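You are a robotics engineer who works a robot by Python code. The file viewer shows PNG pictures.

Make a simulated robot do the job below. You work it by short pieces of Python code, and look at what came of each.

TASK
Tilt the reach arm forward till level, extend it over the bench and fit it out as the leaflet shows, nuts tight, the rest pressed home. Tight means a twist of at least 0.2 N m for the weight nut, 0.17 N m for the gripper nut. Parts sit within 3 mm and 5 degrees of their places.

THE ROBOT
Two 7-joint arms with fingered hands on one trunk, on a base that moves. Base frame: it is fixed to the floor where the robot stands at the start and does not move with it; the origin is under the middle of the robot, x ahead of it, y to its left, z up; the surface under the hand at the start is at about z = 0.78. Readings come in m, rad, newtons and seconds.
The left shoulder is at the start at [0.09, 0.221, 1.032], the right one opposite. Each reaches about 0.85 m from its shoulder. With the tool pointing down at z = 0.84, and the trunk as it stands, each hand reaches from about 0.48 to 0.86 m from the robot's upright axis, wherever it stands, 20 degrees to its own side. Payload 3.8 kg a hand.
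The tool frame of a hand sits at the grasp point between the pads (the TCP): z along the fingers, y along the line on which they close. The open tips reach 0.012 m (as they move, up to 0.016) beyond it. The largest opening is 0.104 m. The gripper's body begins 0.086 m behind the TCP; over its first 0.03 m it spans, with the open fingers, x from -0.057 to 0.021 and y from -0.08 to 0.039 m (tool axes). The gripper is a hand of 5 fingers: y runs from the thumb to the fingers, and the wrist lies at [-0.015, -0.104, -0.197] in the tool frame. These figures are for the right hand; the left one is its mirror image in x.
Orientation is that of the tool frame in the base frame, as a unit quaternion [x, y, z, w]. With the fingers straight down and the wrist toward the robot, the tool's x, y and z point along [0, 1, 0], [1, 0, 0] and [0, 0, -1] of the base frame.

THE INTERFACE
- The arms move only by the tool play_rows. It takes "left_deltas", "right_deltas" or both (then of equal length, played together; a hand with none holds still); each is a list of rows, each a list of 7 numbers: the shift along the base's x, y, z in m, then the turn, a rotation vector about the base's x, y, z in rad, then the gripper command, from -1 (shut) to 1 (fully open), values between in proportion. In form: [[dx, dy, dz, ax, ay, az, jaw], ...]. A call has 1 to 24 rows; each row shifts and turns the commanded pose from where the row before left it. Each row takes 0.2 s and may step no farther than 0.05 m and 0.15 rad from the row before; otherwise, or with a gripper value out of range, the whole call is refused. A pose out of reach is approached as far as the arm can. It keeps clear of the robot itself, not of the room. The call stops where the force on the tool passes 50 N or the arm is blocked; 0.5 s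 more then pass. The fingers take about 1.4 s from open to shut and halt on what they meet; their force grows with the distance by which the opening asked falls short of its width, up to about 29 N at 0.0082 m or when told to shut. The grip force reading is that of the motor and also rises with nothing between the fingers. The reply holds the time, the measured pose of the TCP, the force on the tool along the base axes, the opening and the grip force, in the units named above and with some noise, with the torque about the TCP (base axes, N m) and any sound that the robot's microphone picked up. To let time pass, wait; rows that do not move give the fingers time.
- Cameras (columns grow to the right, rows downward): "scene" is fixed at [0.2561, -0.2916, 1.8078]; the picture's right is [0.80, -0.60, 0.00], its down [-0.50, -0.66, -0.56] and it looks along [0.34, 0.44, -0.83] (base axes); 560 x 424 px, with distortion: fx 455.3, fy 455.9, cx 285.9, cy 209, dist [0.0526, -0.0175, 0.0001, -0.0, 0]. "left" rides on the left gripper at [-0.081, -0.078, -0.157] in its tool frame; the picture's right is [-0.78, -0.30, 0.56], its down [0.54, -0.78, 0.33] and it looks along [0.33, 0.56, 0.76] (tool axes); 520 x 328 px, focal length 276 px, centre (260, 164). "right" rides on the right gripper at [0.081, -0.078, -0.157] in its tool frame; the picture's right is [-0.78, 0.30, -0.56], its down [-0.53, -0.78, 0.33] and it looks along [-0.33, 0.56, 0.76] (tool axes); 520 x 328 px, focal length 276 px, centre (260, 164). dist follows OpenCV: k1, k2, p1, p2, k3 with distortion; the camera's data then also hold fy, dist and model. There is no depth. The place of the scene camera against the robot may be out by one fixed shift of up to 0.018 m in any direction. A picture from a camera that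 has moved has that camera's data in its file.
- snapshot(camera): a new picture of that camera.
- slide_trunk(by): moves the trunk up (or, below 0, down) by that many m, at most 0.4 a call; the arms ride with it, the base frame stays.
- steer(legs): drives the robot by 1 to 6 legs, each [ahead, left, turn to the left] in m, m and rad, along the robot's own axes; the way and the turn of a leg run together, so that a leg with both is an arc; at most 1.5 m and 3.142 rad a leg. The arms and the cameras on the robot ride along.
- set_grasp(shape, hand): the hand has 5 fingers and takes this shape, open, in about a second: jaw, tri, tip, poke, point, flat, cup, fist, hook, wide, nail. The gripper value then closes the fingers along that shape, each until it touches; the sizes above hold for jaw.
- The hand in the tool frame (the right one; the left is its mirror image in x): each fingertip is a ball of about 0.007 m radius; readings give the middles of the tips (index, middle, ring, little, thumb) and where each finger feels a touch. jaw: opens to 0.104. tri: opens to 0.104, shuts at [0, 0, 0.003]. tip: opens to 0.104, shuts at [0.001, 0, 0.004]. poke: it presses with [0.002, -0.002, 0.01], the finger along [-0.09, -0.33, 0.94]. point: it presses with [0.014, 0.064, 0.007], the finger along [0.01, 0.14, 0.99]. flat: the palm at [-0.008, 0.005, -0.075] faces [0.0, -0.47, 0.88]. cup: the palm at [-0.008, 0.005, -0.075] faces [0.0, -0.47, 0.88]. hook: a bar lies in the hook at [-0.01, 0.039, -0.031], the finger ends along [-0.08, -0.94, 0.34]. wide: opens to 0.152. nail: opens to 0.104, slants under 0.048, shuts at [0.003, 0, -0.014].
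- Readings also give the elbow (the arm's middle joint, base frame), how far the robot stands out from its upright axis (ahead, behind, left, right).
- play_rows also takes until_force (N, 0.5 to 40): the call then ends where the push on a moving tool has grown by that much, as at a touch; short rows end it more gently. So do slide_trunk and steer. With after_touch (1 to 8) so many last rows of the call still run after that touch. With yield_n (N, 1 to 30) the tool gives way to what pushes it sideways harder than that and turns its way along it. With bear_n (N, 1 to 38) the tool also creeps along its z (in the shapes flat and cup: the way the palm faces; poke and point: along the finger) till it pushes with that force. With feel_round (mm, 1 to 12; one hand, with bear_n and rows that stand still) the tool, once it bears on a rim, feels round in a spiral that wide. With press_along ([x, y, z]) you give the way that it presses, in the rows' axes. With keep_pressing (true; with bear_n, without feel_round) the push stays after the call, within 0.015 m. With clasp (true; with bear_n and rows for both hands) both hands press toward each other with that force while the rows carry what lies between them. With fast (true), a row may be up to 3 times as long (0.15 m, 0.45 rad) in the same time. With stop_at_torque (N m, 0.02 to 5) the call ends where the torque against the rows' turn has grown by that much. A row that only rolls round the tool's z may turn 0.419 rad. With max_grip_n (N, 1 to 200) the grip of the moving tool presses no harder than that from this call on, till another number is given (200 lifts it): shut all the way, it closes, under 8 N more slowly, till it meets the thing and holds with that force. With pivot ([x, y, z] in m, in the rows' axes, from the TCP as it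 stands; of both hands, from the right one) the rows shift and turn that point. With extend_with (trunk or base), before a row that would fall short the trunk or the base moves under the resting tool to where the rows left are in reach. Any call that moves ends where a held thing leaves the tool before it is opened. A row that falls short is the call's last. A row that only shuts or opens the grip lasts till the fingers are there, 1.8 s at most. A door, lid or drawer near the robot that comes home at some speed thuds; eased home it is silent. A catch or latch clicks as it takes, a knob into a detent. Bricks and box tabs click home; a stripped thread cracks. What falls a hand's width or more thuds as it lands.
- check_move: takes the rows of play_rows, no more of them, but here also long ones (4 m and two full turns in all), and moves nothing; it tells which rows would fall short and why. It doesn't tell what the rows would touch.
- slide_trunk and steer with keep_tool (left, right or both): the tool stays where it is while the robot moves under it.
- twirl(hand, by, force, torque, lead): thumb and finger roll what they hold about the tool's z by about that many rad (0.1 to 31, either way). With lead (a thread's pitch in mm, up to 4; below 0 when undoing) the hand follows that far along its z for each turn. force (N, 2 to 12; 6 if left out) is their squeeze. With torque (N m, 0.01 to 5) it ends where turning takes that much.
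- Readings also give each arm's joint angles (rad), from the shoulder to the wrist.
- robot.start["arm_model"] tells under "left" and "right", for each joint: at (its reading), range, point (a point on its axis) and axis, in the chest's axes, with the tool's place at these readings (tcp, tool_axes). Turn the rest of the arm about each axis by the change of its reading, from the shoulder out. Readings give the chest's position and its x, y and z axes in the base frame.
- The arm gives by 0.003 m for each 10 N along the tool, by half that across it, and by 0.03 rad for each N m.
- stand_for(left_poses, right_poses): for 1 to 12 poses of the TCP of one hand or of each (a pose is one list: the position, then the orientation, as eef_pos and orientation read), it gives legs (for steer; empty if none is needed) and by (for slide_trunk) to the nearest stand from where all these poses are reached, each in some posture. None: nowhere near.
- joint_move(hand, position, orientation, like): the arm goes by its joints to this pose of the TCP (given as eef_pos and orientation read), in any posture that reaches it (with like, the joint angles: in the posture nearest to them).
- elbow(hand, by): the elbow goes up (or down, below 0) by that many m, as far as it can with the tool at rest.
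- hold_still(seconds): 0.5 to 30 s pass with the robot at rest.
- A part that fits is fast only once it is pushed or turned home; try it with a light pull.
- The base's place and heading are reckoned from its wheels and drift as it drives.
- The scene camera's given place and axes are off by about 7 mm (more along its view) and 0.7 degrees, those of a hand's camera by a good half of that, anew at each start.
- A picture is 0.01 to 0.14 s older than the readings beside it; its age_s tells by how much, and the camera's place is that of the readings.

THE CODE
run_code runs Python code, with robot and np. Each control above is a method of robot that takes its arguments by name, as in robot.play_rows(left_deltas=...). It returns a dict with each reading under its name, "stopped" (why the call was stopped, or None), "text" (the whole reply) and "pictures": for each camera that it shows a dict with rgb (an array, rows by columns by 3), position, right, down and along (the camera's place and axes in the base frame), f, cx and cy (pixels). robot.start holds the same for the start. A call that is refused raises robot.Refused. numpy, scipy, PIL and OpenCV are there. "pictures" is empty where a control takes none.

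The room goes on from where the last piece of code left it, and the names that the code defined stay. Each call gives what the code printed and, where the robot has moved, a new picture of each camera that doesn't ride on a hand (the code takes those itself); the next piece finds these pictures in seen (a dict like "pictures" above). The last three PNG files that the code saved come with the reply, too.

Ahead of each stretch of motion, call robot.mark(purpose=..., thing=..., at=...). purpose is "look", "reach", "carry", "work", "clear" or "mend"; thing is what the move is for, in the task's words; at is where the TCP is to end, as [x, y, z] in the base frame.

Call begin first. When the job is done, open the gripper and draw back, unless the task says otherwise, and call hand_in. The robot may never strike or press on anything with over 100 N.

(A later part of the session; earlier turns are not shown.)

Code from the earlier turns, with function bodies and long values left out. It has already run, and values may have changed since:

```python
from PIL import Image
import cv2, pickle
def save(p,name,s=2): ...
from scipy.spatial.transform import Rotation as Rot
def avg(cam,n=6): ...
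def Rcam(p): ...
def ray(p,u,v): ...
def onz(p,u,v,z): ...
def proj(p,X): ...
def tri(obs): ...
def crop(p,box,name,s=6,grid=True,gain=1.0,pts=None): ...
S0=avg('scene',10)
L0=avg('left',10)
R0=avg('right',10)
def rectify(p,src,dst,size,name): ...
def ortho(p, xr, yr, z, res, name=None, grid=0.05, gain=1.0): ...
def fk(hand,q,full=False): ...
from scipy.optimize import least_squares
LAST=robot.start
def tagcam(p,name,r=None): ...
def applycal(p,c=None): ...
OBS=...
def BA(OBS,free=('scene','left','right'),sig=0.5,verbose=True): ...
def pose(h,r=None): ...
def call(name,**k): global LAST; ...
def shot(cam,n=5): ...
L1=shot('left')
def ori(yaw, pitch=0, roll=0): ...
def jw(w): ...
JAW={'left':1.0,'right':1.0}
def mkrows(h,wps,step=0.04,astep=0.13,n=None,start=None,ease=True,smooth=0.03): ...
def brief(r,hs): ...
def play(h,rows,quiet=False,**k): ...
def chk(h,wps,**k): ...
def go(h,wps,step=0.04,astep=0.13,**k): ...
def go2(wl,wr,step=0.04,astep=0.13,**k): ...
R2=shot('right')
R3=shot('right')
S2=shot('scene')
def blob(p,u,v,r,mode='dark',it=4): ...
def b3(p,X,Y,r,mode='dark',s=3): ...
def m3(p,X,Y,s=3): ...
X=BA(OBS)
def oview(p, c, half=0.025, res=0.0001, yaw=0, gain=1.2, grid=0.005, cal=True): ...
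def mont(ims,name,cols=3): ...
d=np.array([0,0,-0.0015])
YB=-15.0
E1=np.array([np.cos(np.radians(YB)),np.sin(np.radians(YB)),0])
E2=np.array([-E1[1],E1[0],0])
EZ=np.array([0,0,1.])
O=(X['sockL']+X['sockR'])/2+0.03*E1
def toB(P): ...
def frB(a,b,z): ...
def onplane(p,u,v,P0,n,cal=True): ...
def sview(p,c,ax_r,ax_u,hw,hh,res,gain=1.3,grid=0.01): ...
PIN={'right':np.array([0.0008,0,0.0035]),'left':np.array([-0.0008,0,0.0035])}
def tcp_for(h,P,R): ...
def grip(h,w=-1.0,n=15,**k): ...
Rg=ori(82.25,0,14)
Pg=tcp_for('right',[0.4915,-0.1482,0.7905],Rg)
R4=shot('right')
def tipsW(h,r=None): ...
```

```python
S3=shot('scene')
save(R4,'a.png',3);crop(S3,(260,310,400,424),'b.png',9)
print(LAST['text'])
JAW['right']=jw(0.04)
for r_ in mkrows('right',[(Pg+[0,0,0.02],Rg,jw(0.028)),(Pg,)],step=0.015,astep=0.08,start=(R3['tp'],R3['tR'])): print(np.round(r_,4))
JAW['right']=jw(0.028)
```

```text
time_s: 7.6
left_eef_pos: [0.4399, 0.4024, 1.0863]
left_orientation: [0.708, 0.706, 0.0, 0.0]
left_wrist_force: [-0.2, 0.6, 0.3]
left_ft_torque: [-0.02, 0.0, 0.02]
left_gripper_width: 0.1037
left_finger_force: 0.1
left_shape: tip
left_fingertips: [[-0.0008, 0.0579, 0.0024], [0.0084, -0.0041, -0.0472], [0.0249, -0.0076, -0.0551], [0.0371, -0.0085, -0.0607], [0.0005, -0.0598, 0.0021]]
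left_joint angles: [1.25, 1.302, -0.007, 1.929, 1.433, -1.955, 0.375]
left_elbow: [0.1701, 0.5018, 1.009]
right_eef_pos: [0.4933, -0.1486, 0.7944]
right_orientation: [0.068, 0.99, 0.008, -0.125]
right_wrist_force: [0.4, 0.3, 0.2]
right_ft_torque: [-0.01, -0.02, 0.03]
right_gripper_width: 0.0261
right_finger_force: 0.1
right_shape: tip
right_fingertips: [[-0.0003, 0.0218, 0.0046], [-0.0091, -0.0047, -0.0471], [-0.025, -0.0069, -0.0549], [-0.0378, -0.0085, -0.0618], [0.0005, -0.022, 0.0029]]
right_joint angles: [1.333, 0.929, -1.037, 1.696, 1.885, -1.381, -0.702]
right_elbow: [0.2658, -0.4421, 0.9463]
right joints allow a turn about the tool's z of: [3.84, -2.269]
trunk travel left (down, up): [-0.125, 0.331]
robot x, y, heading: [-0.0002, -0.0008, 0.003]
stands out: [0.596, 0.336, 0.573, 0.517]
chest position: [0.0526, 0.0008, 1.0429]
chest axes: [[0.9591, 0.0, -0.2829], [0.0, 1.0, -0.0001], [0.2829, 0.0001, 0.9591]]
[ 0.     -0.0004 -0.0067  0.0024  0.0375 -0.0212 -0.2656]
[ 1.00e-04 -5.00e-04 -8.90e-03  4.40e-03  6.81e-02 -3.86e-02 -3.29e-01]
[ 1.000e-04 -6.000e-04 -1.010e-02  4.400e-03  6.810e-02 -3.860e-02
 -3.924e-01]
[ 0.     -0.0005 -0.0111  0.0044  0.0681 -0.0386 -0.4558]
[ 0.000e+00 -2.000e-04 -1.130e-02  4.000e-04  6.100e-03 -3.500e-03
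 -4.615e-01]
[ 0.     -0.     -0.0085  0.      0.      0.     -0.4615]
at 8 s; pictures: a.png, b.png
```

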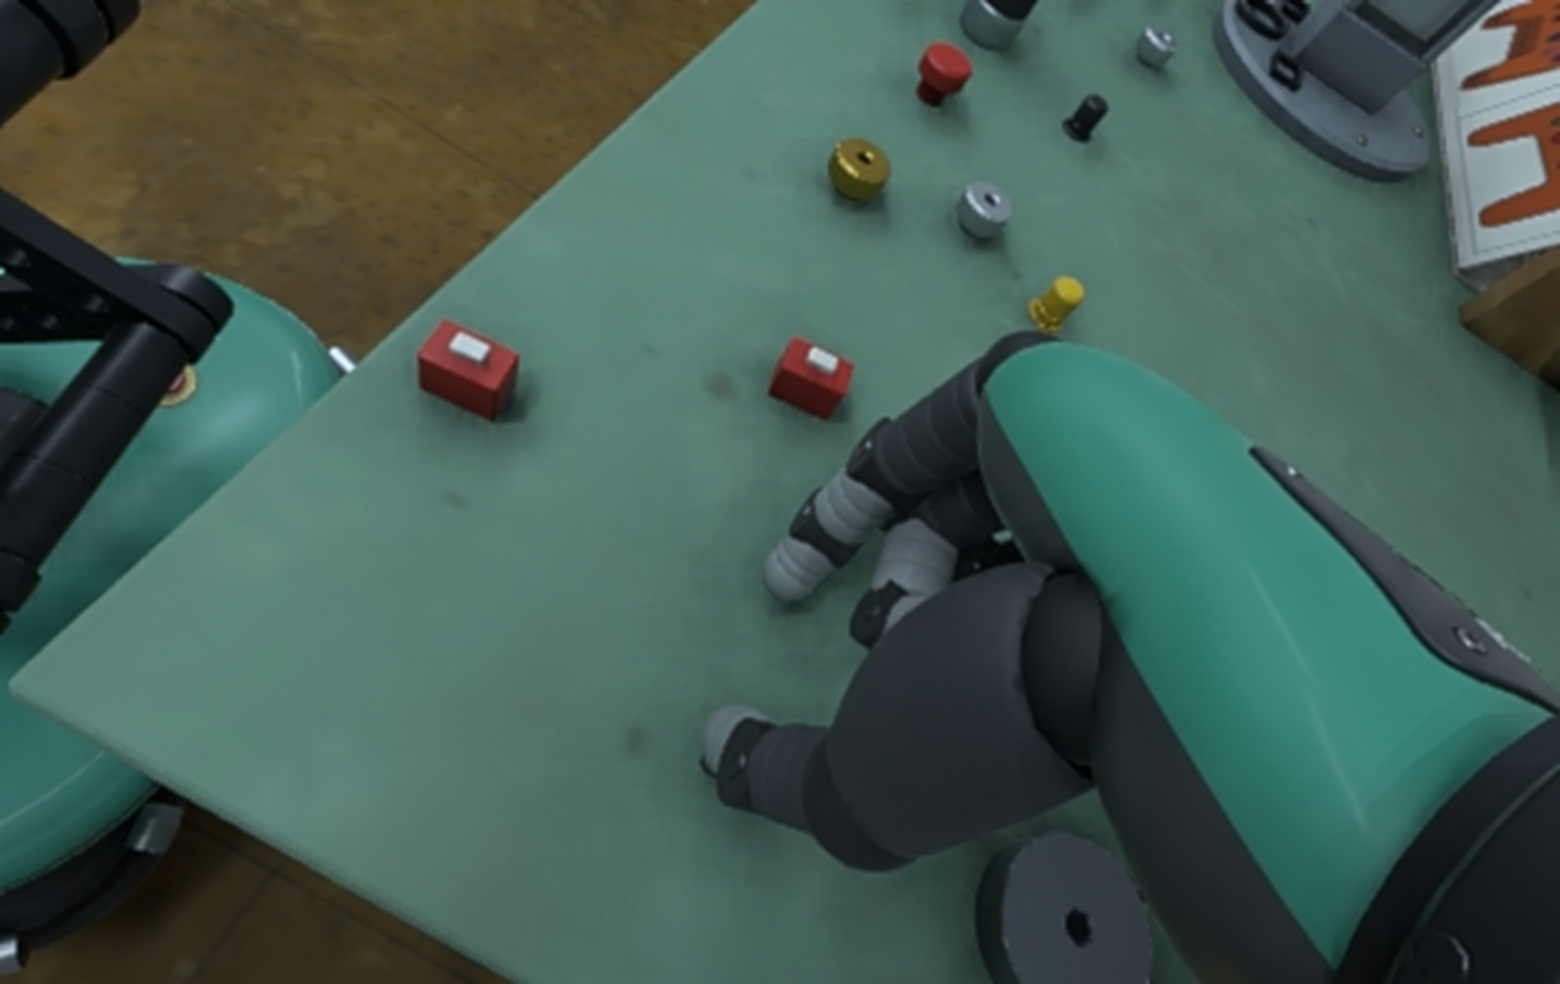

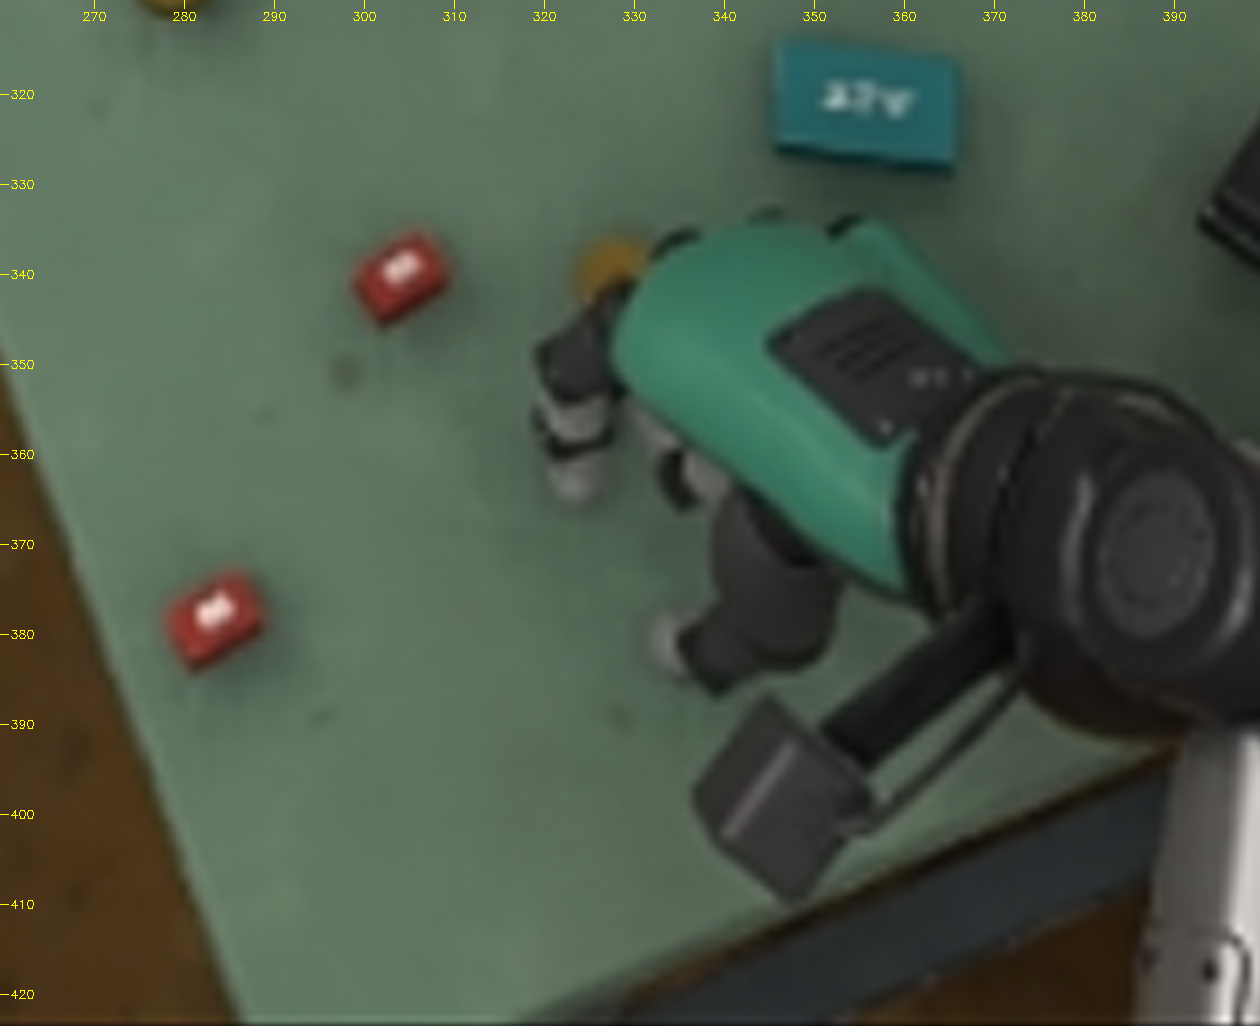

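```python
def T(*obs):
    Xx,e=tri([(applycal(p),u,v) for p,u,v in obs]); print(np.round(Xx,4),np.round(toB(Xx),4),[k.tolist() for k in e]); return Xx
def Z(ob,z):
    p,u,v=ob; return onz(applycal(p),u,v,z)
o1=b3(R4,469,347,9,'white');o2=blob(S3,283.3,377.3,3,'white')
sw2=T(o1,o2);print(Z(o1,0.797),Z(o2,0.797))
mont([oview(R4,Z(o1,0.797)+[0,0,-0.003],0.02,0.00008),oview(R4,X['sw1']+[0,0,-0.003],0.02,0.00008)],'a.png')
Pg=tcp_for('right',[sw2[0],sw2[1],0.7905],Rg);p=pose('right')[0]
chk('right',[(p+[-0.015,0.006,0.035],Rg,jw(0.034)),(Pg+[0.005,0,0.035],),(Pg,)])
```

```text
[ 0.4066 -0.1005  0.7966] [-0.2393 -0.4709  0.7966] [[-0.6, 0.2], [0.1, -0.2]]
[ 0.4069981  -0.10049694  0.797     ] [ 0.40620995 -0.10086004  0.797     ]
right 5 rows: every row is in reach
right fingertips at the last pose, as now bent (base frame): [[0.41, -0.079, 0.79], [0.427, -0.108, 0.837], [0.444, -0.113, 0.841], [0.457, -0.116, 0.845], [0.404, -0.123, 0.791]]
at 8 s; pictures: scene, a.png
```

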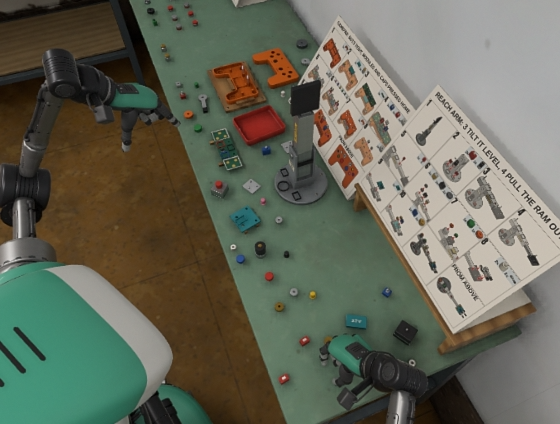

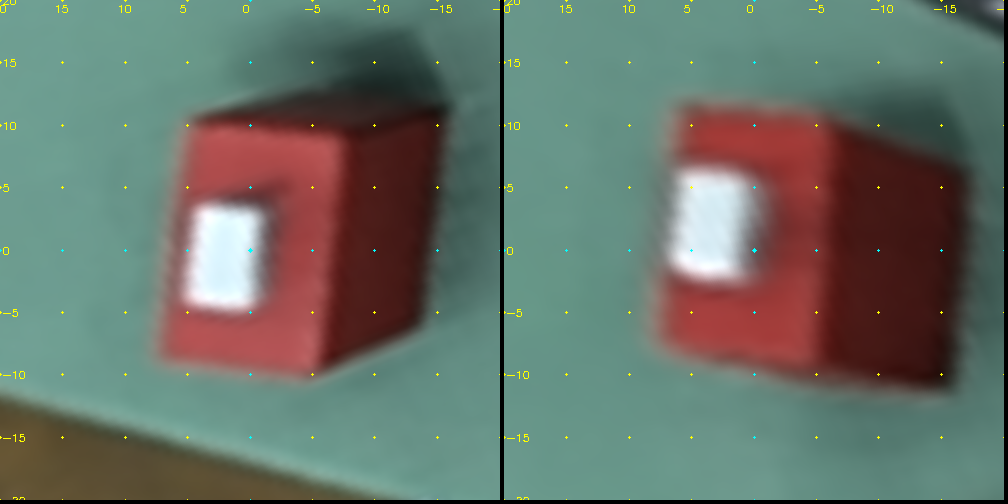

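```python
robot.mark(purpose='mend',thing='red switch',at=[0.408,-0.1005,0.794])
Rg=ori(83,0,14);Pg=tcp_for('right',[0.4068,-0.1003,0.7905],Rg)
go('right',[(p+[-0.015,0.006,0.03],Rg,jw(0.034)),(Pg+[0.012,-0.005,0.035],),(Pg+[0,0,0.022],)],step=0.025)
R5=shot('right')
o=blob(R5,*proj(applycal(R5),sw2),9,'white');print(Z(o,0.797))
save(R5,'a.png',2);mont([oview(R5,sw2+[0,0,-0.003],0.02,0.00008)],'b.png')
```

```text
right p [ 0.4076 -0.1011  0.8153] F [-0.6, -0.8, 0.0] T [-0.01, 0.0, 0.03] w 0.0309 gf 0.1 q [1.312, 1.038, -1.045, 2.079, 1.854, -1.26, -0.454]
stopped: None | time_s: 9.2 | right joints allow a turn about the tool's z of: [3.665, -2.793]
[ 0.40748949 -0.10093919  0.797     ]
at 9 s; pictures: scene, a.png, b.png
```

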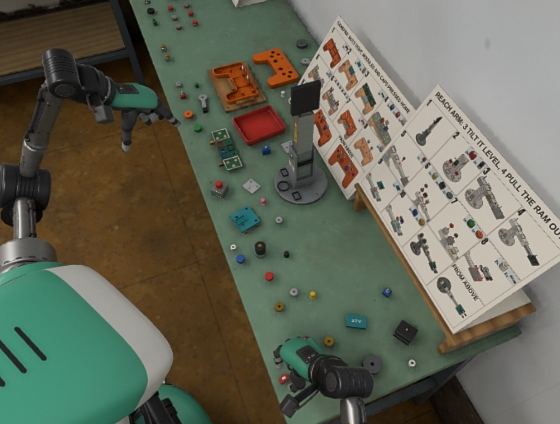

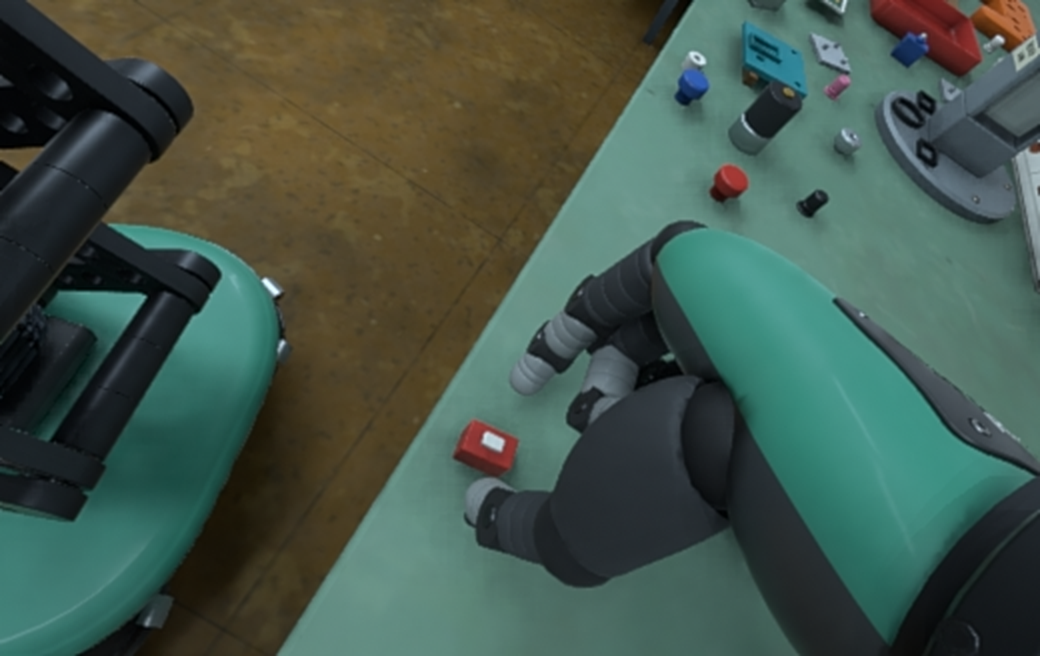

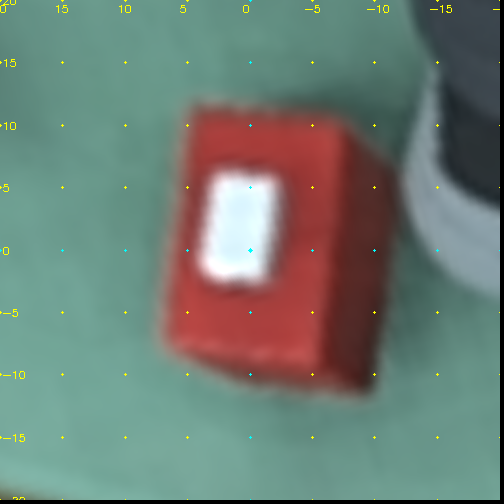

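```python
robot.mark(purpose='reach',thing='red switch',at=[0.408,-0.1005,0.794])
Pg=tcp_for('right',[0.4068,-0.1006,0.7905],Rg)
go('right',[(Pg,Rg)],step=0.012)
R6=shot('right',3)
o=blob(R6,*proj(applycal(R6),sw2),9,'white');print(Z(o,0.797))
if np.linalg.norm(Z(o,0.797)-sw2)<0.003:
    grip('right',n=15)
R7=shot('right');print(LAST['right_fingertips'])
a=crop(R6,(210,170,300,270),'a.png',7,pts=proj(applycal(R7),tipsW('right')[[0,4]]));b=crop(R7,(210,170,300,270),'a.png',7,pts=proj(applycal(R7),tipsW('right')[[0,4]]));mont([a,b],'a.png')
```

```text
right p [ 0.4096 -0.1012  0.7947] F [0.0, 0.0, 0.4] T [0.02, 0.02, 0.01] w 0.0309 gf 0.0 q [1.278, 1.03, -1.066, 2.061, 1.822, -1.237, -0.478]
stopped: None | time_s: 10.1 | right joints allow a turn about the tool's z of: [3.142, -2.793]
[ 0.40775318 -0.10117583  0.797     ]
right p [ 0.4098 -0.1012  0.7944] F [0.9, -0.4, -0.6] T [0.01, -0.02, -0.02] w 0.0047 gf 14.9 q [1.278, 1.028, -1.066, 2.061, 1.822, -1.237, -0.478]
stopped: None | time_s: 11.6 | left_mean force: [0.26, 0.03, 0.06] | right_mean force: [-0.04, -0.01, 0.56] | right_touch: [[0.0015, 0.0051, 0.0034], -, -, -, [-0.0005, -0.0083, 0.0026]] | right joints allow a turn about the tool's z of: [3.142, -2.793]
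[[0.0015, 0.0083, 0.0049], [-0.0093, -0.004, -0.051], [-0.0249, -0.0067, -0.0579], [-0.0366, -0.0078, -0.0646], [-0.0022, -0.0133, 0.0025]]
at 12 s; pictures: scene, a.png
```

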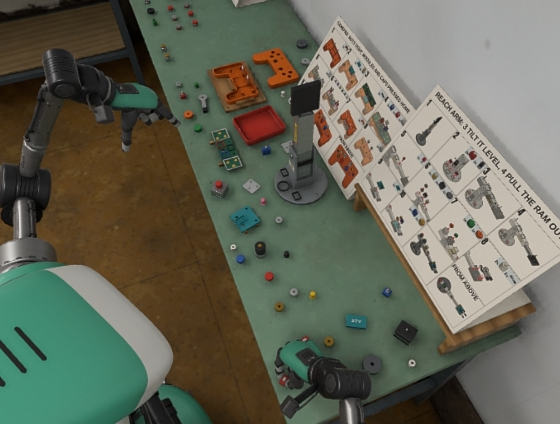

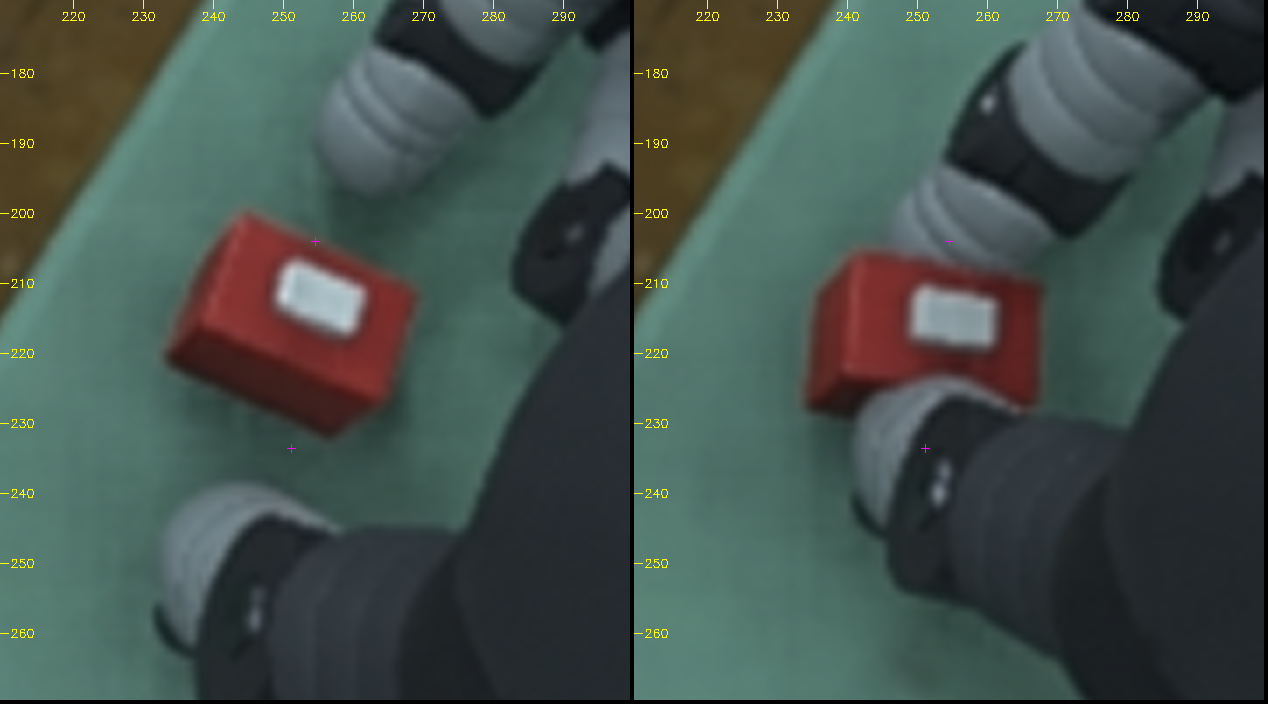

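```python
RgL=ori(-93.7,0,-30);PgL=tcp_for('left',[0.4915,-0.0644,0.7905],RgL)
p=pose('right')[0]
wr=[(p+[0,0,0.04],),([0.43,-0.2,0.90],ori(50,0,14)),([0.45,-0.28,0.96],ori(10,0,14))]
wl=[([0.46,0.15,0.97],ori(-45,0,-15),jw(0.065))]
chk('right',wr);chk('left',wl+[(PgL+[0,0,0.03],RgL,jw(0.034)),(PgL,)])
```

```text
right 12 rows: every row is in reach
right fingertips at the last pose, as now bent (base frame): [[0.457, -0.275, 0.955], [0.449, -0.301, 1.007], [0.449, -0.318, 1.011], [0.45, -0.33, 1.014], [0.437, -0.283, 0.956]]
left 16 rows: every row is in reach
left fingertips at the last pose, as now bent (base frame): [[0.488, -0.122, 0.793], [0.525, -0.062, 0.83], [0.543, -0.059, 0.829], [0.557, -0.06, 0.828], [0.497, -0.004, 0.792]]
at 12 s; pictures: scene
```

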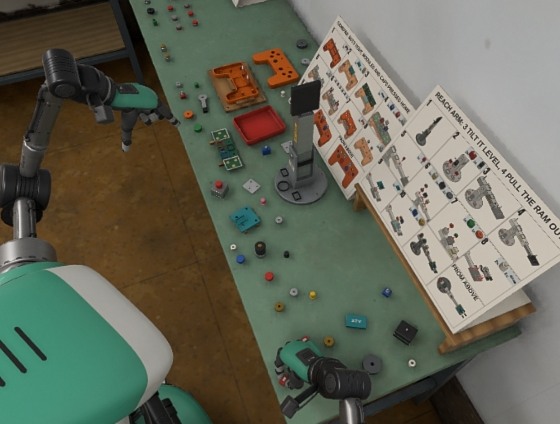

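```python
robot.mark(purpose='reach',thing='second red switch',at=[0.492,-0.064,0.794])
go2(wl,wr)
L2=shot('left');R8=shot('right')
go('left',[(PgL+[0,0.01,0.06],RgL,jw(0.036)),(PgL+[0,0,0.028],RgL,jw(0.034))],step=0.035)
L3=shot('left')
save(L2,'a.png',3);save(L3,'b.png',3);save(R8,'c.png',3)
```

```text
left p [0.4598 0.1511 0.9714] F [-0.6, -1.1, -0.4] T [0.02, 0.01, 0.02] w 0.0693 gf 0.1 q [1.201, 0.915, -0.379, 2.079, 1.637, -1.618, 0.258]
right p [ 0.4481 -0.2794  0.9597] F [-0.5, -0.5, 0.0] T [-0.01, -0.04, -0.01] w 0.0023 gf 15.3 q [1.389, 1.728, -0.742, 2.255, 1.785, -1.119, 0.506]
stopped: None | time_s: 14.5 | right_touch: [[0.0015, 0.0044, 0.0047], -, -, -, [0.0008, -0.0087, 0.0032]] | left joints allow a turn about the tool's z of: [2.793, -3.316] | right joints allow a turn about the tool's z of: [1.047, -2.269]
left p [ 0.4937 -0.0659  0.8192] F [0.2, -0.6, -0.2] T [0.01, -0.01, 0.0] w 0.032 gf 0.1 q [1.417, 0.138, -0.96, 1.117, 1.726, -1.662, -0.56]
stopped: None | time_s: 17.0 | right_touch: [[0.0004, 0.0042, 0.0049], -, -, -, [-0.0001, -0.008, 0.0029]] | left joints allow a turn about the tool's z of: [0.524, -2.793]
at 17 s; pictures: scene, a.png, b.png, c.png
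```

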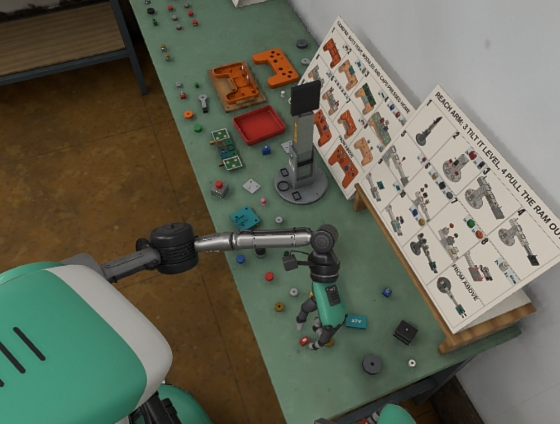

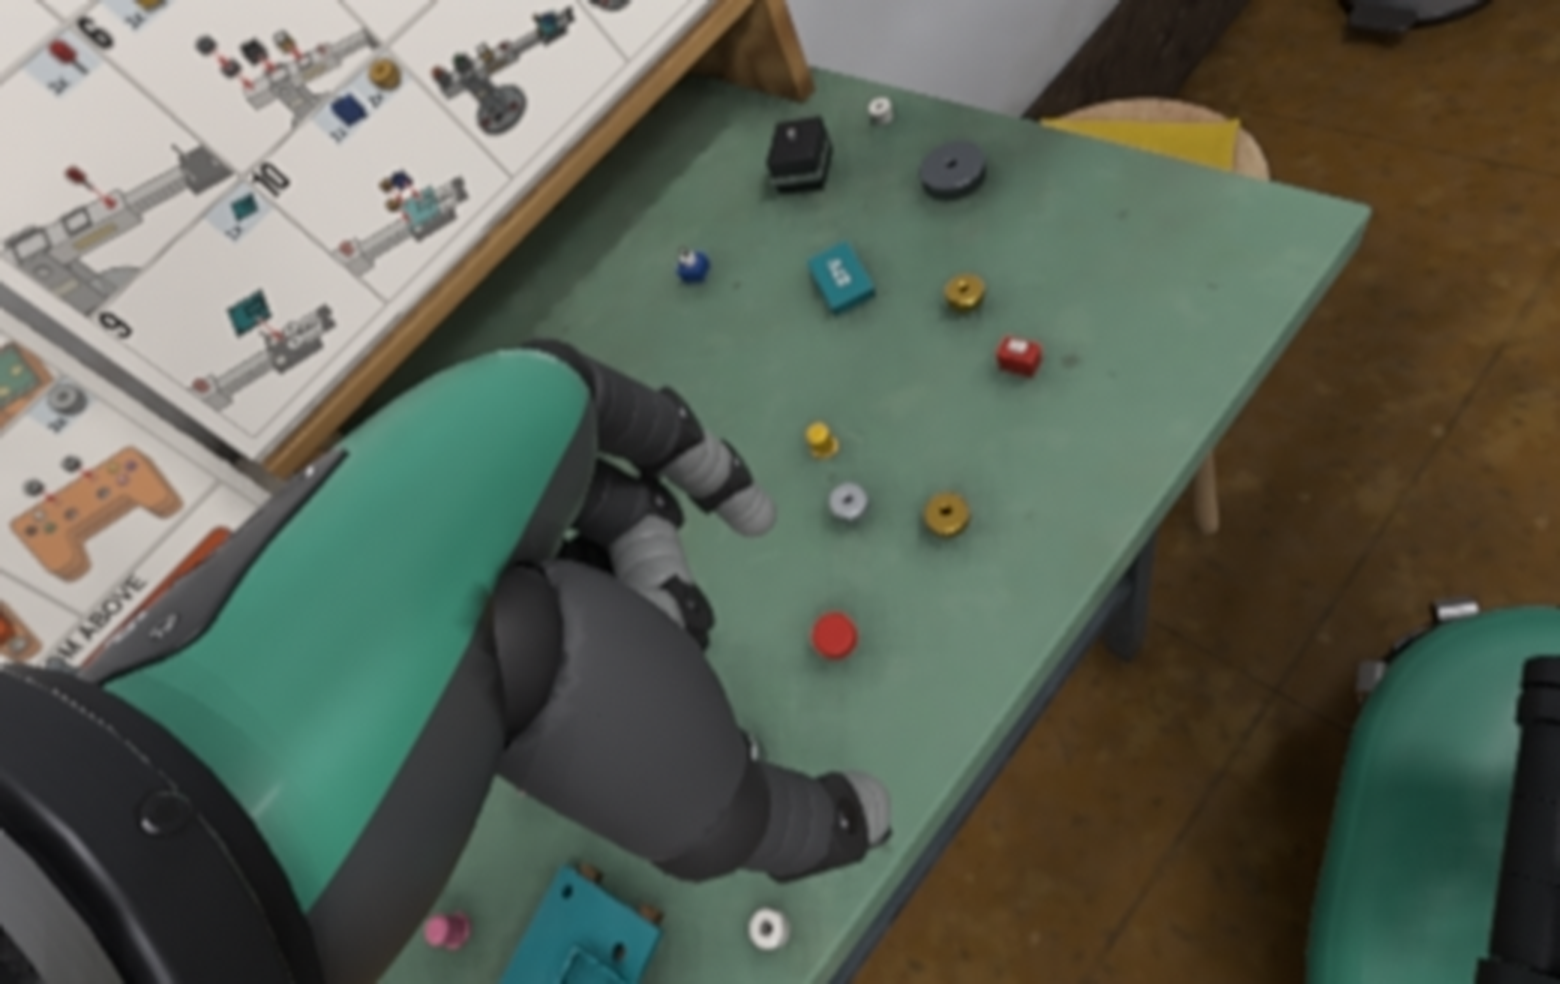

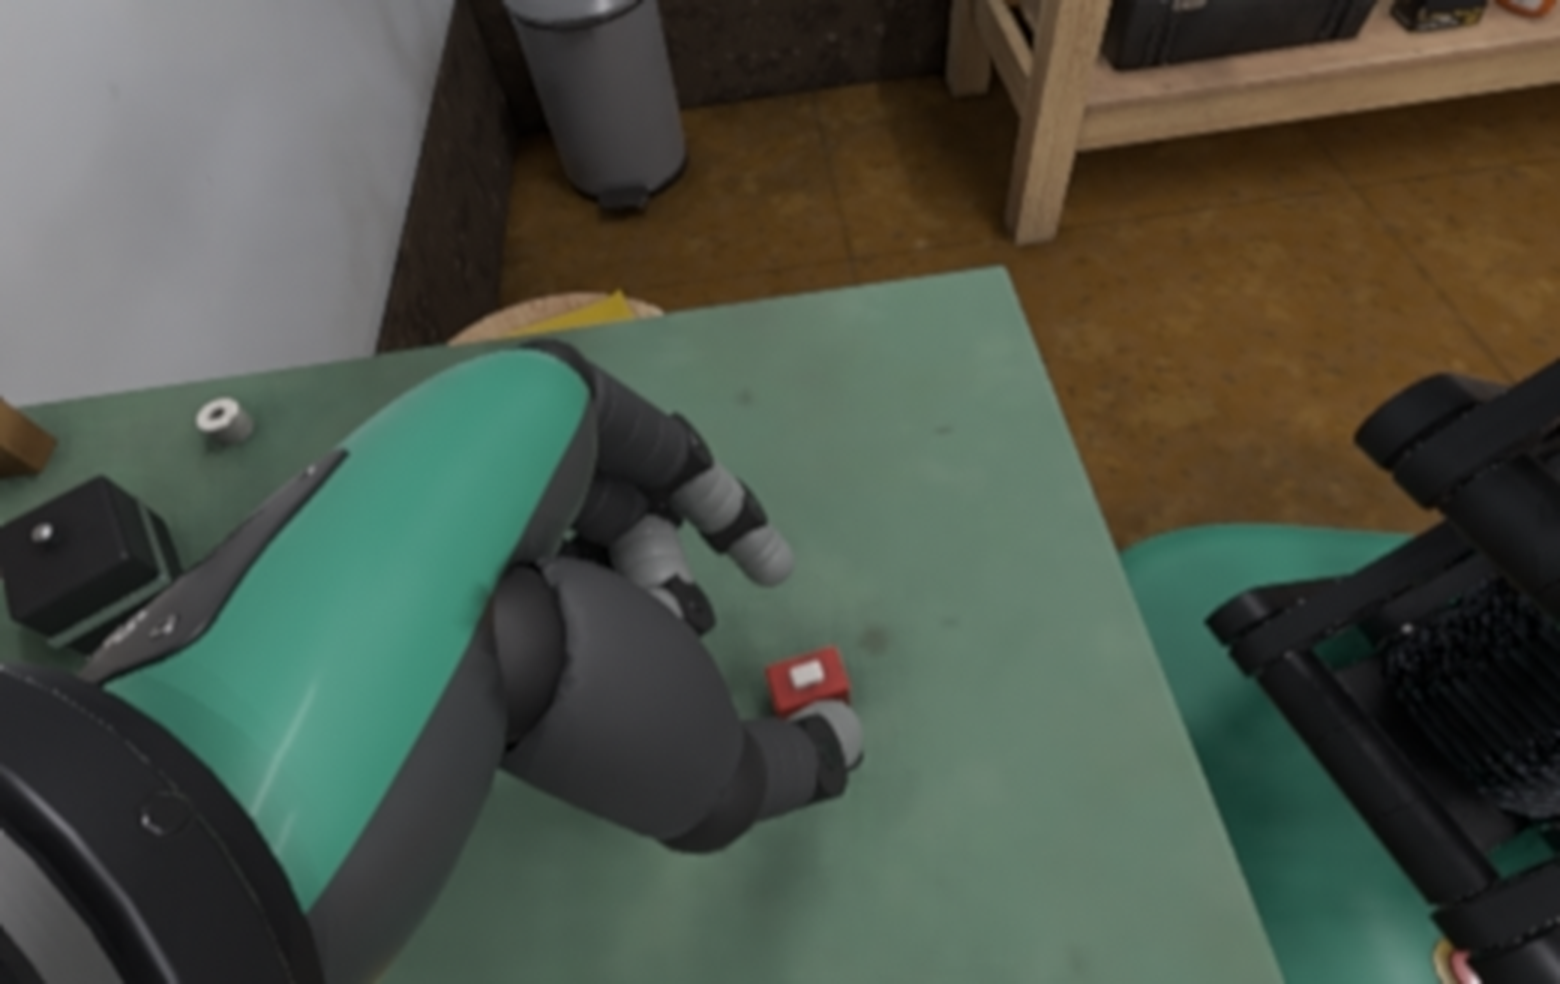

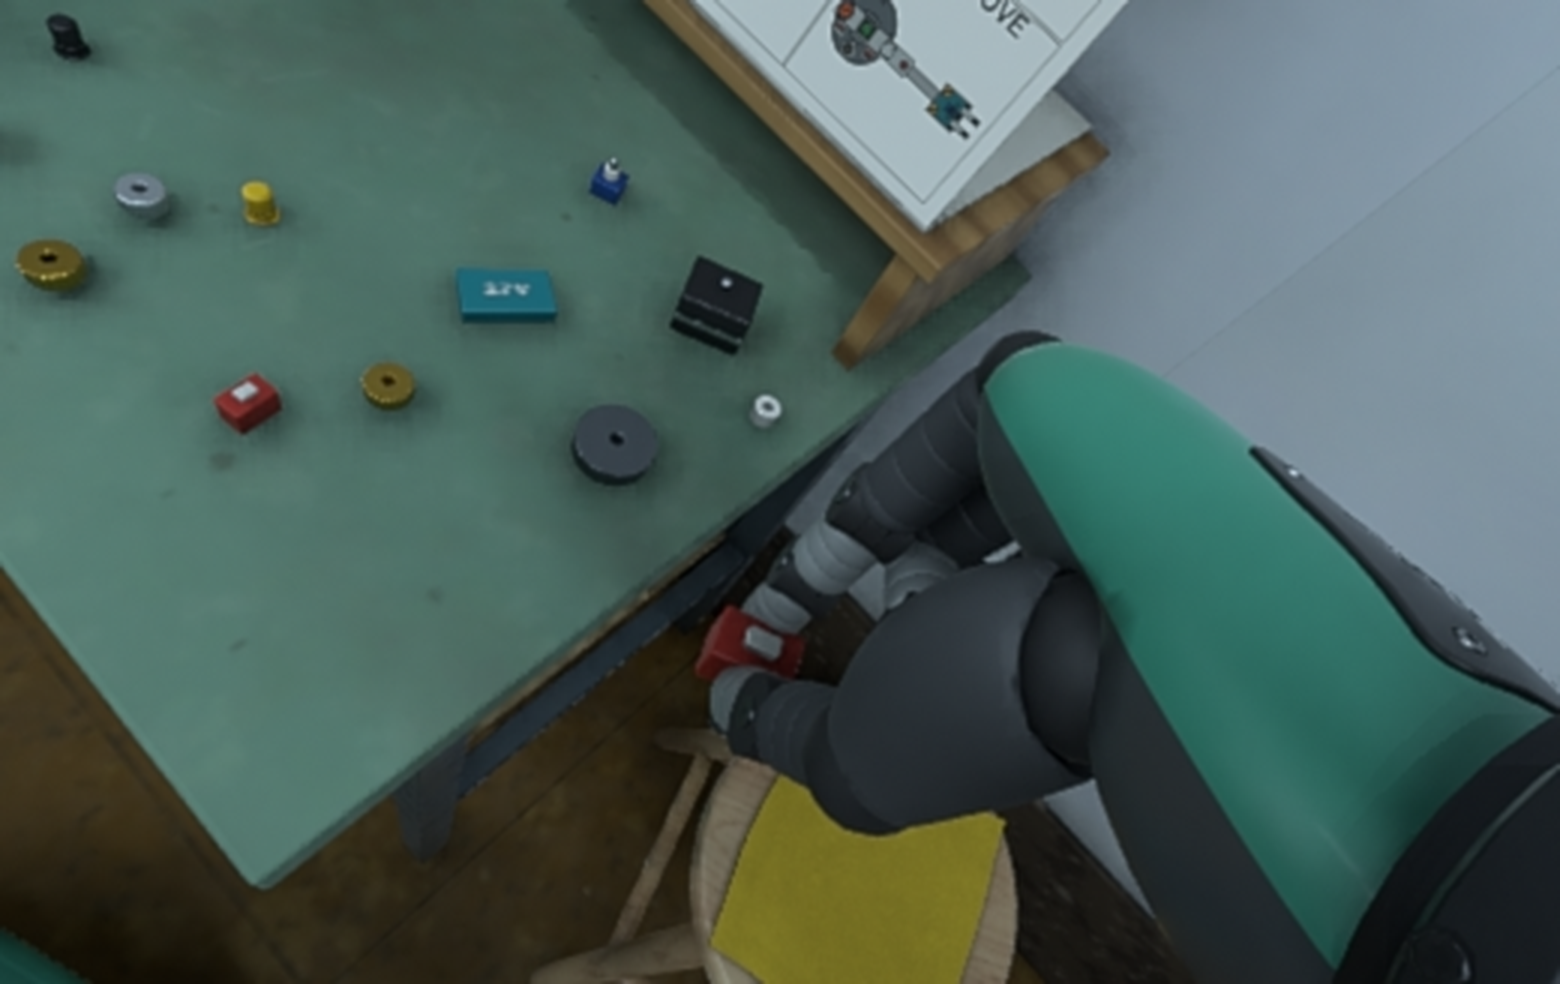

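```python
R9=shot('right')
a=crop(R8,(222,190,280,245),'a.png',12,gain=1.6);b=crop(R9,(222,190,280,245),'a.png',12,gain=1.6);c=crop(R7,(222,190,280,245),'a.png',12,gain=1.6);mont([c,a,b],'a.png')
OBS['sw1']+=[b3(L2,1017,346,5,'white'),b3(L3,806,674,8,'white'),b3(R4,822,360,7,'white'),b3(R8,245,391,6,'white')]
OBS['brass1']+=[b3(L2,946,511,4,'darkR'),b3(R4,865,157,4,'darkR'),b3(R8,48,258,4,'darkR')]
OBS['brass2']+=[b3(L2,963,287,3,'darkR'),b3(R8,388,381,3.5,'darkR')]
OBS['grey']+=[b3(L2,848,499,3),b3(R4,991,199,3.5),b3(R8,139,189,3.5)]
OBS['w2']+=[b3(L2,952,163,3),b3(R4,1077,927,8),b3(R8,616,439,4)]
OBS['wsp2']=[blob(S0,411.7,362.5,2),blob(R0,215.2,260.2,2.3),b3(L3,218,413,3),b3(R8,767,407,2.3)]
OBS['wsp']+=[b3(L2,766,928,3.5)]
OBS['spot']+=[b3(L2,1071,359,5),b3(L3,875,638,8),b3(R4,719,385,8),b3(R8,222,460,6)]
OBS['step']=[blob(S0,406.2,329,2.5,'bright'),blob(R0,203.1,230.8,3,'bright'),b3(L2,791,133,3,'bright'),b3(L3,41,533,5,'bright'),b3(R8,726,283,3,'bright')]
OBS['lyel']=[b3(L2,383,73,7,'yellow'),b3(R2,1126,341,7,'yellow'),b3(R0,614,320,7,'yellow')]
OBS['screwR']+=[m3(R4,1362,139)]
for k in ['hinge','lab','lorange','lyel']: OBS.pop(k,None)
X=BA(OBS)
```

```text
scene [0.0088 0.0163 0.0074 0.0092 0.002  0.003 ]
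left [-0.0036  0.0037 -0.005   0.004   0.0142 -0.0028]
right [-0.0002  0.0022  0.0036 -0.0001 -0.0016  0.0076]
sockM [0.713  0.3077 0.7917] [[-0.1, -0.2], [0.2, 0.2], [0.1, 0.1]]
sockL [0.7462 0.3451 0.7898] [[0.0, -0.1], [0.1, 0.1]]
sockR [0.7228 0.2597 0.7907] [[0.1, -0.2], [0.0, 0.1], [-0.2, 0.1], [0.2, 0.0]]
screwR [0.7704 0.2309 0.7893] [[0.1, 0.3], [0.4, -0.0], [0.0, -0.8], [0.2, 0.1], [0.2, -0.7], [-0.4, 0.4]]
motor [0.5443 0.1796 0.8191] [[-0.1, -0.0], [-0.2, -0.4], [-0.3, 0.0], [-0.1, 0.1]]
wsp [0.4983 0.2338 0.7823] [[0.2, 0.5], [0.1, 0.3], [0.4, 0.0], [-0.1, 0.1]]
pin [0.5692 0.407  0.81  ] [[-0.0, 0.0], [-0.0, -0.0]]
pink [0.642  0.3036 0.789 ] [[-0.1, 0.1], [-0.1, -0.1]]
sp [0.6382 0.228  0.7893] [[-0.2, -0.3], [0.1, -0.1], [-0.3, 0.0], [0.2, 0.3]]
servo [0.7535 0.4439 0.8037] [[-0.0, -0.2], [0.2, 0.1], [0.0, 0.1]]
w1 [1.1482 0.7741 0.789 ] [[0.1, 0.1], [-0.2, 0.0]]
jaw2 [1.099  0.6936 0.7869] [[-0.0, -0.1], [0.1, 0.0]]
pcb1 [0.6827 0.5853 0.7878] [[0.0, -0.1], [0.1, 0.0]]
pcb2 [0.6629 0.4691 0.7871] [[0.1, -0.3], [0.2, 0.1]]
bl [ 0.7219 -0.09    0.7907] [[-0.2, 0.1], [0.1, -0.2]]
step [ 0.681  -0.1854  0.8115] [[-0.1, -0.0], [0.5, -0.0], [0.4, 0.1], [-0.0, 0.1], [-0.1, -0.1]]
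wsp2 [ 0.6474 -0.2406  0.7872] [[-0.2, -0.3], [0.4, 0.2], [0.1, 0.2], [0.1, -0.1]]
BR [ 0.719  -0.2562  0.8821] [[-0.3, 0.2], [0.2, -0.3]]
brass2 [ 0.5344 -0.0977  0.7894] [[0.1, -0.2], [0.2, -0.0], [-0.2, -0.1], [0.0, -0.2], [-0.0, 0.0], [0.3, 0.1]]
brass1 [0.4948 0.0339 0.7898] [[0.1, 0.1], [-0.3, -0.1], [-0.3, 0.1], [0.4, 0.0], [-0.2, -0.4], [-0.2, 0.5], [-0.1, -0.2]]
grey [0.5445 0.042  0.7899] [[0.1, 0.1], [-0.3, -0.2], [-0.2, 0.2], [0.4, -0.0], [-0.3, -0.4], [-0.4, 0.2], [-0.0, -0.1]]
sw1 [ 0.4922 -0.0639  0.7942] [[0.2, 0.0], [0.1, 0.2], [-0.1, -0.0], [0.3, -0.2], [-0.2, -0.2], [-0.1, 0.2], [-0.4, 0.2], [-0.0, 0.0]]
sw2 [ 0.4919 -0.1474  0.7934] [[0.2, 0.2], [-0.0, -0.1], [0.0, -0.1]]
w2 [ 0.5771 -0.1915  0.7885] [[0.6, 0.2], [-0.1, -0.2], [0.4, -0.2], [-0.0, 0.0], [-0.5, -0.0], [0.7, -0.1]]
spot [ 0.4694 -0.0718  0.7769] [[0.1, 0.1], [-0.2, 0.2], [0.5, -0.1], [-0.3, -0.3], [0.0, 0.2], [-0.2, 0.1], [-0.1, 0.2]]
at 17 s; pictures: none, as the robot has not moved
```

View /workdir/runs/start0/a.png

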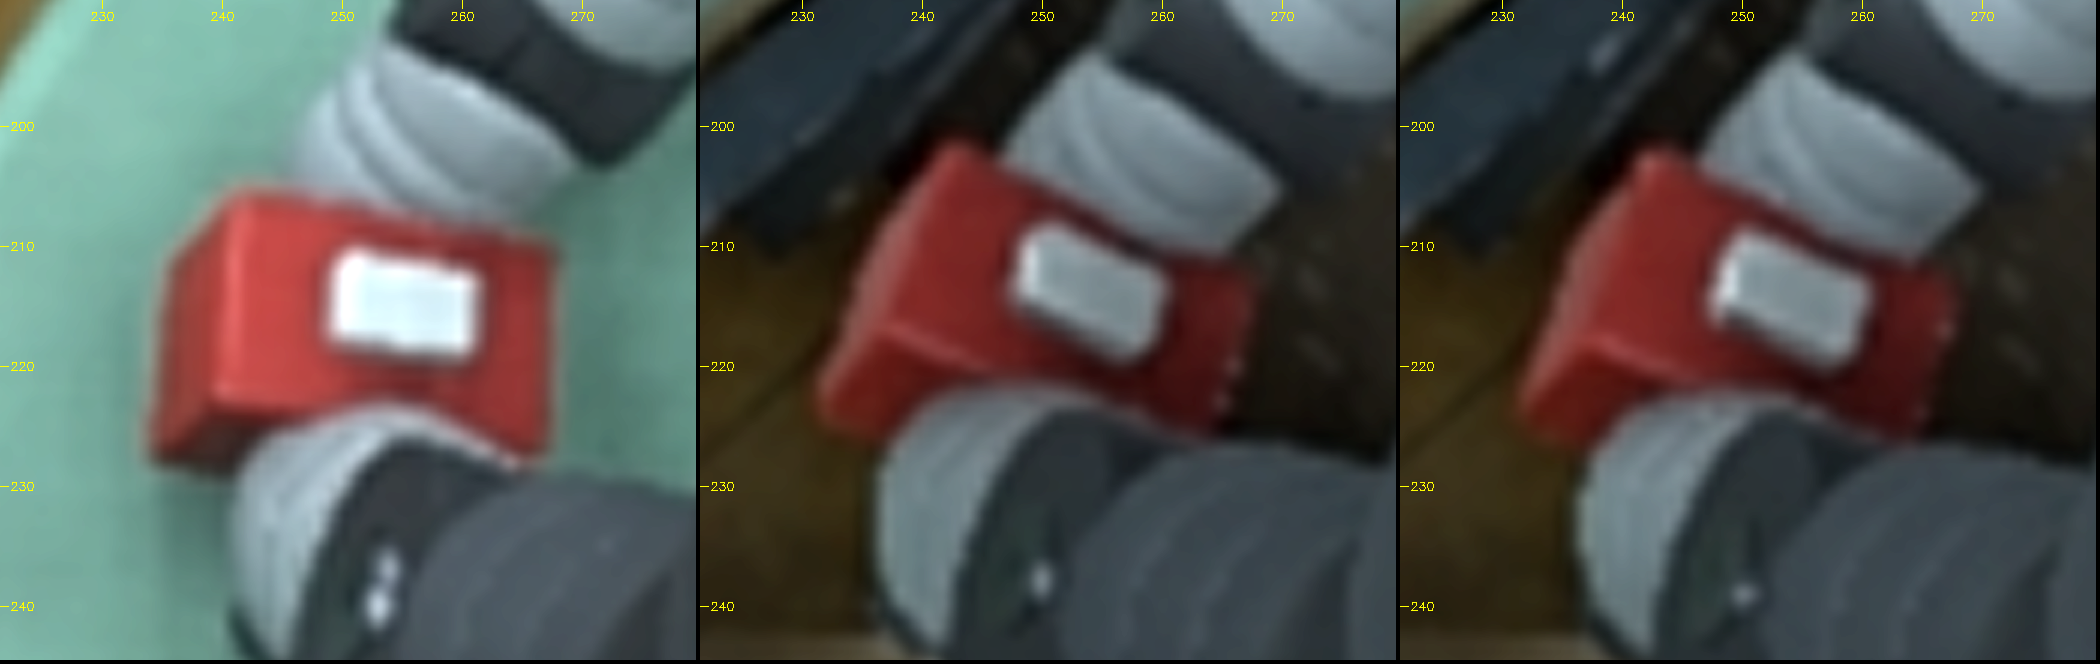

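```python
def samp(p,uv):
    uv=np.asarray(uv,np.float32); sh=uv.shape[:-1]; u=uv.reshape(-1,1,2)
    out=[cv2.remap(p['rgbf'].astype(np.float32),u[i:i+30000,:,0],u[i:i+30000,:,1],cv2.INTER_CUBIC,borderMode=cv2.BORDER_REPLICATE) for i in range(0,len(u),30000)]
    return np.concatenate(out).reshape(*sh,3)
def fitcirc(p,u,v,r,a0,a1,rfix=None):
    for it in range(4):
        an=np.radians(np.linspace(a0,a1,25));rs=r+np.arange(-3.5,3.51,0.1)
        uv=np.stack([u+np.outer(np.cos(an),rs),v+np.outer(np.sin(an),rs)],-1);I=samp(p,uv)
        I=I/ I.sum(2,keepdims=True)
        G=np.linalg.norm(I[:,10:]-I[:,:-10],axis=2);k=G.argmax(1);rr=rs[5:-5][k]
        pts=np.stack([u+rr*np.cos(an),v+rr*np.sin(an)],1)
        o=least_squares(lambda x:np.hypot(pts[:,0]-x[0],pts[:,1]-x[1])-(rfix or x[2]),[u,v,r],loss='soft_l1',f_scale=0.3);u,v,r=o.x
        if rfix: r=rfix
    return u,v,r
def toolpix(p,Pt,c=None): return proj(applycal(p,c),p['tp']+p['tR']@np.asarray(Pt))
def idx(w,h): # index tip centre in the tool frame for an opening reading w
    return None
ims=[];TIP=[]
for p,t,a0,a1 in [(R4,[-0.0003,0.0218,0.0046],60,200),(L3,LAST['left_fingertips'][0],-20,120),(L2,[-0.0005,0.0415,0.0035],-30,110),(R5,[0.0005,0.0238,0.004],60,200),(R3,[0.0005,0.0275,0.004],90,210),(L1,[-0.001,0.0582,0.003],-30,100)]:
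    uv=toolpix(p,t);u,v,r=fitcirc(p,uv[0],uv[1],9.3,a0,a1)
    print(p['cam'],t,np.round(uv,1),np.round([u,v,r],2))
    im=crop(p,(int(u)-20,int(v)-20,int(u)+20,int(v)+20),'t.png',12,gain=1.4,pts=[uv]);cv2.circle(im,(int((u-int(u)+20.5)*12),int((v-int(v)+20.5)*12)),int(r*12),(255,0,0),1);ims.append(im)
    TIP.append((p,np.array(t),u,v))
mont(ims,'a.png')
import os;os.remove('t.png')
print(LAST['left_fingertips'])
```

```text
right [-0.0003, 0.0218, 0.0046] [263.2 188.1] [263.76 190.1    9.67]
left [-0.0006, 0.0238, 0.0042] [257.5 183.1] [255.95 185.97   8.21]
left [-0.0005, 0.0415, 0.0035] [248.  163.6] [250.14 170.17   7.93]
right [0.0005, 0.0238, 0.004] [262.8 184.3] [263.34 188.02   8.46]
right [0.0005, 0.0275, 0.004] [266.8 180. ] [267.53 183.63  10.77]
left [-0.001, 0.0582, 0.003] [245.3 146.8] [238.04 138.48  22.57]
[[-0.0006, 0.0238, 0.0042], [0.0084, -0.0041, -0.0472], [0.0255, -0.0071, -0.0549], [0.0362, -0.0074, -0.062], [0.0003, -0.0252, 0.0027]]
at 17 s; pictures: a.png
```

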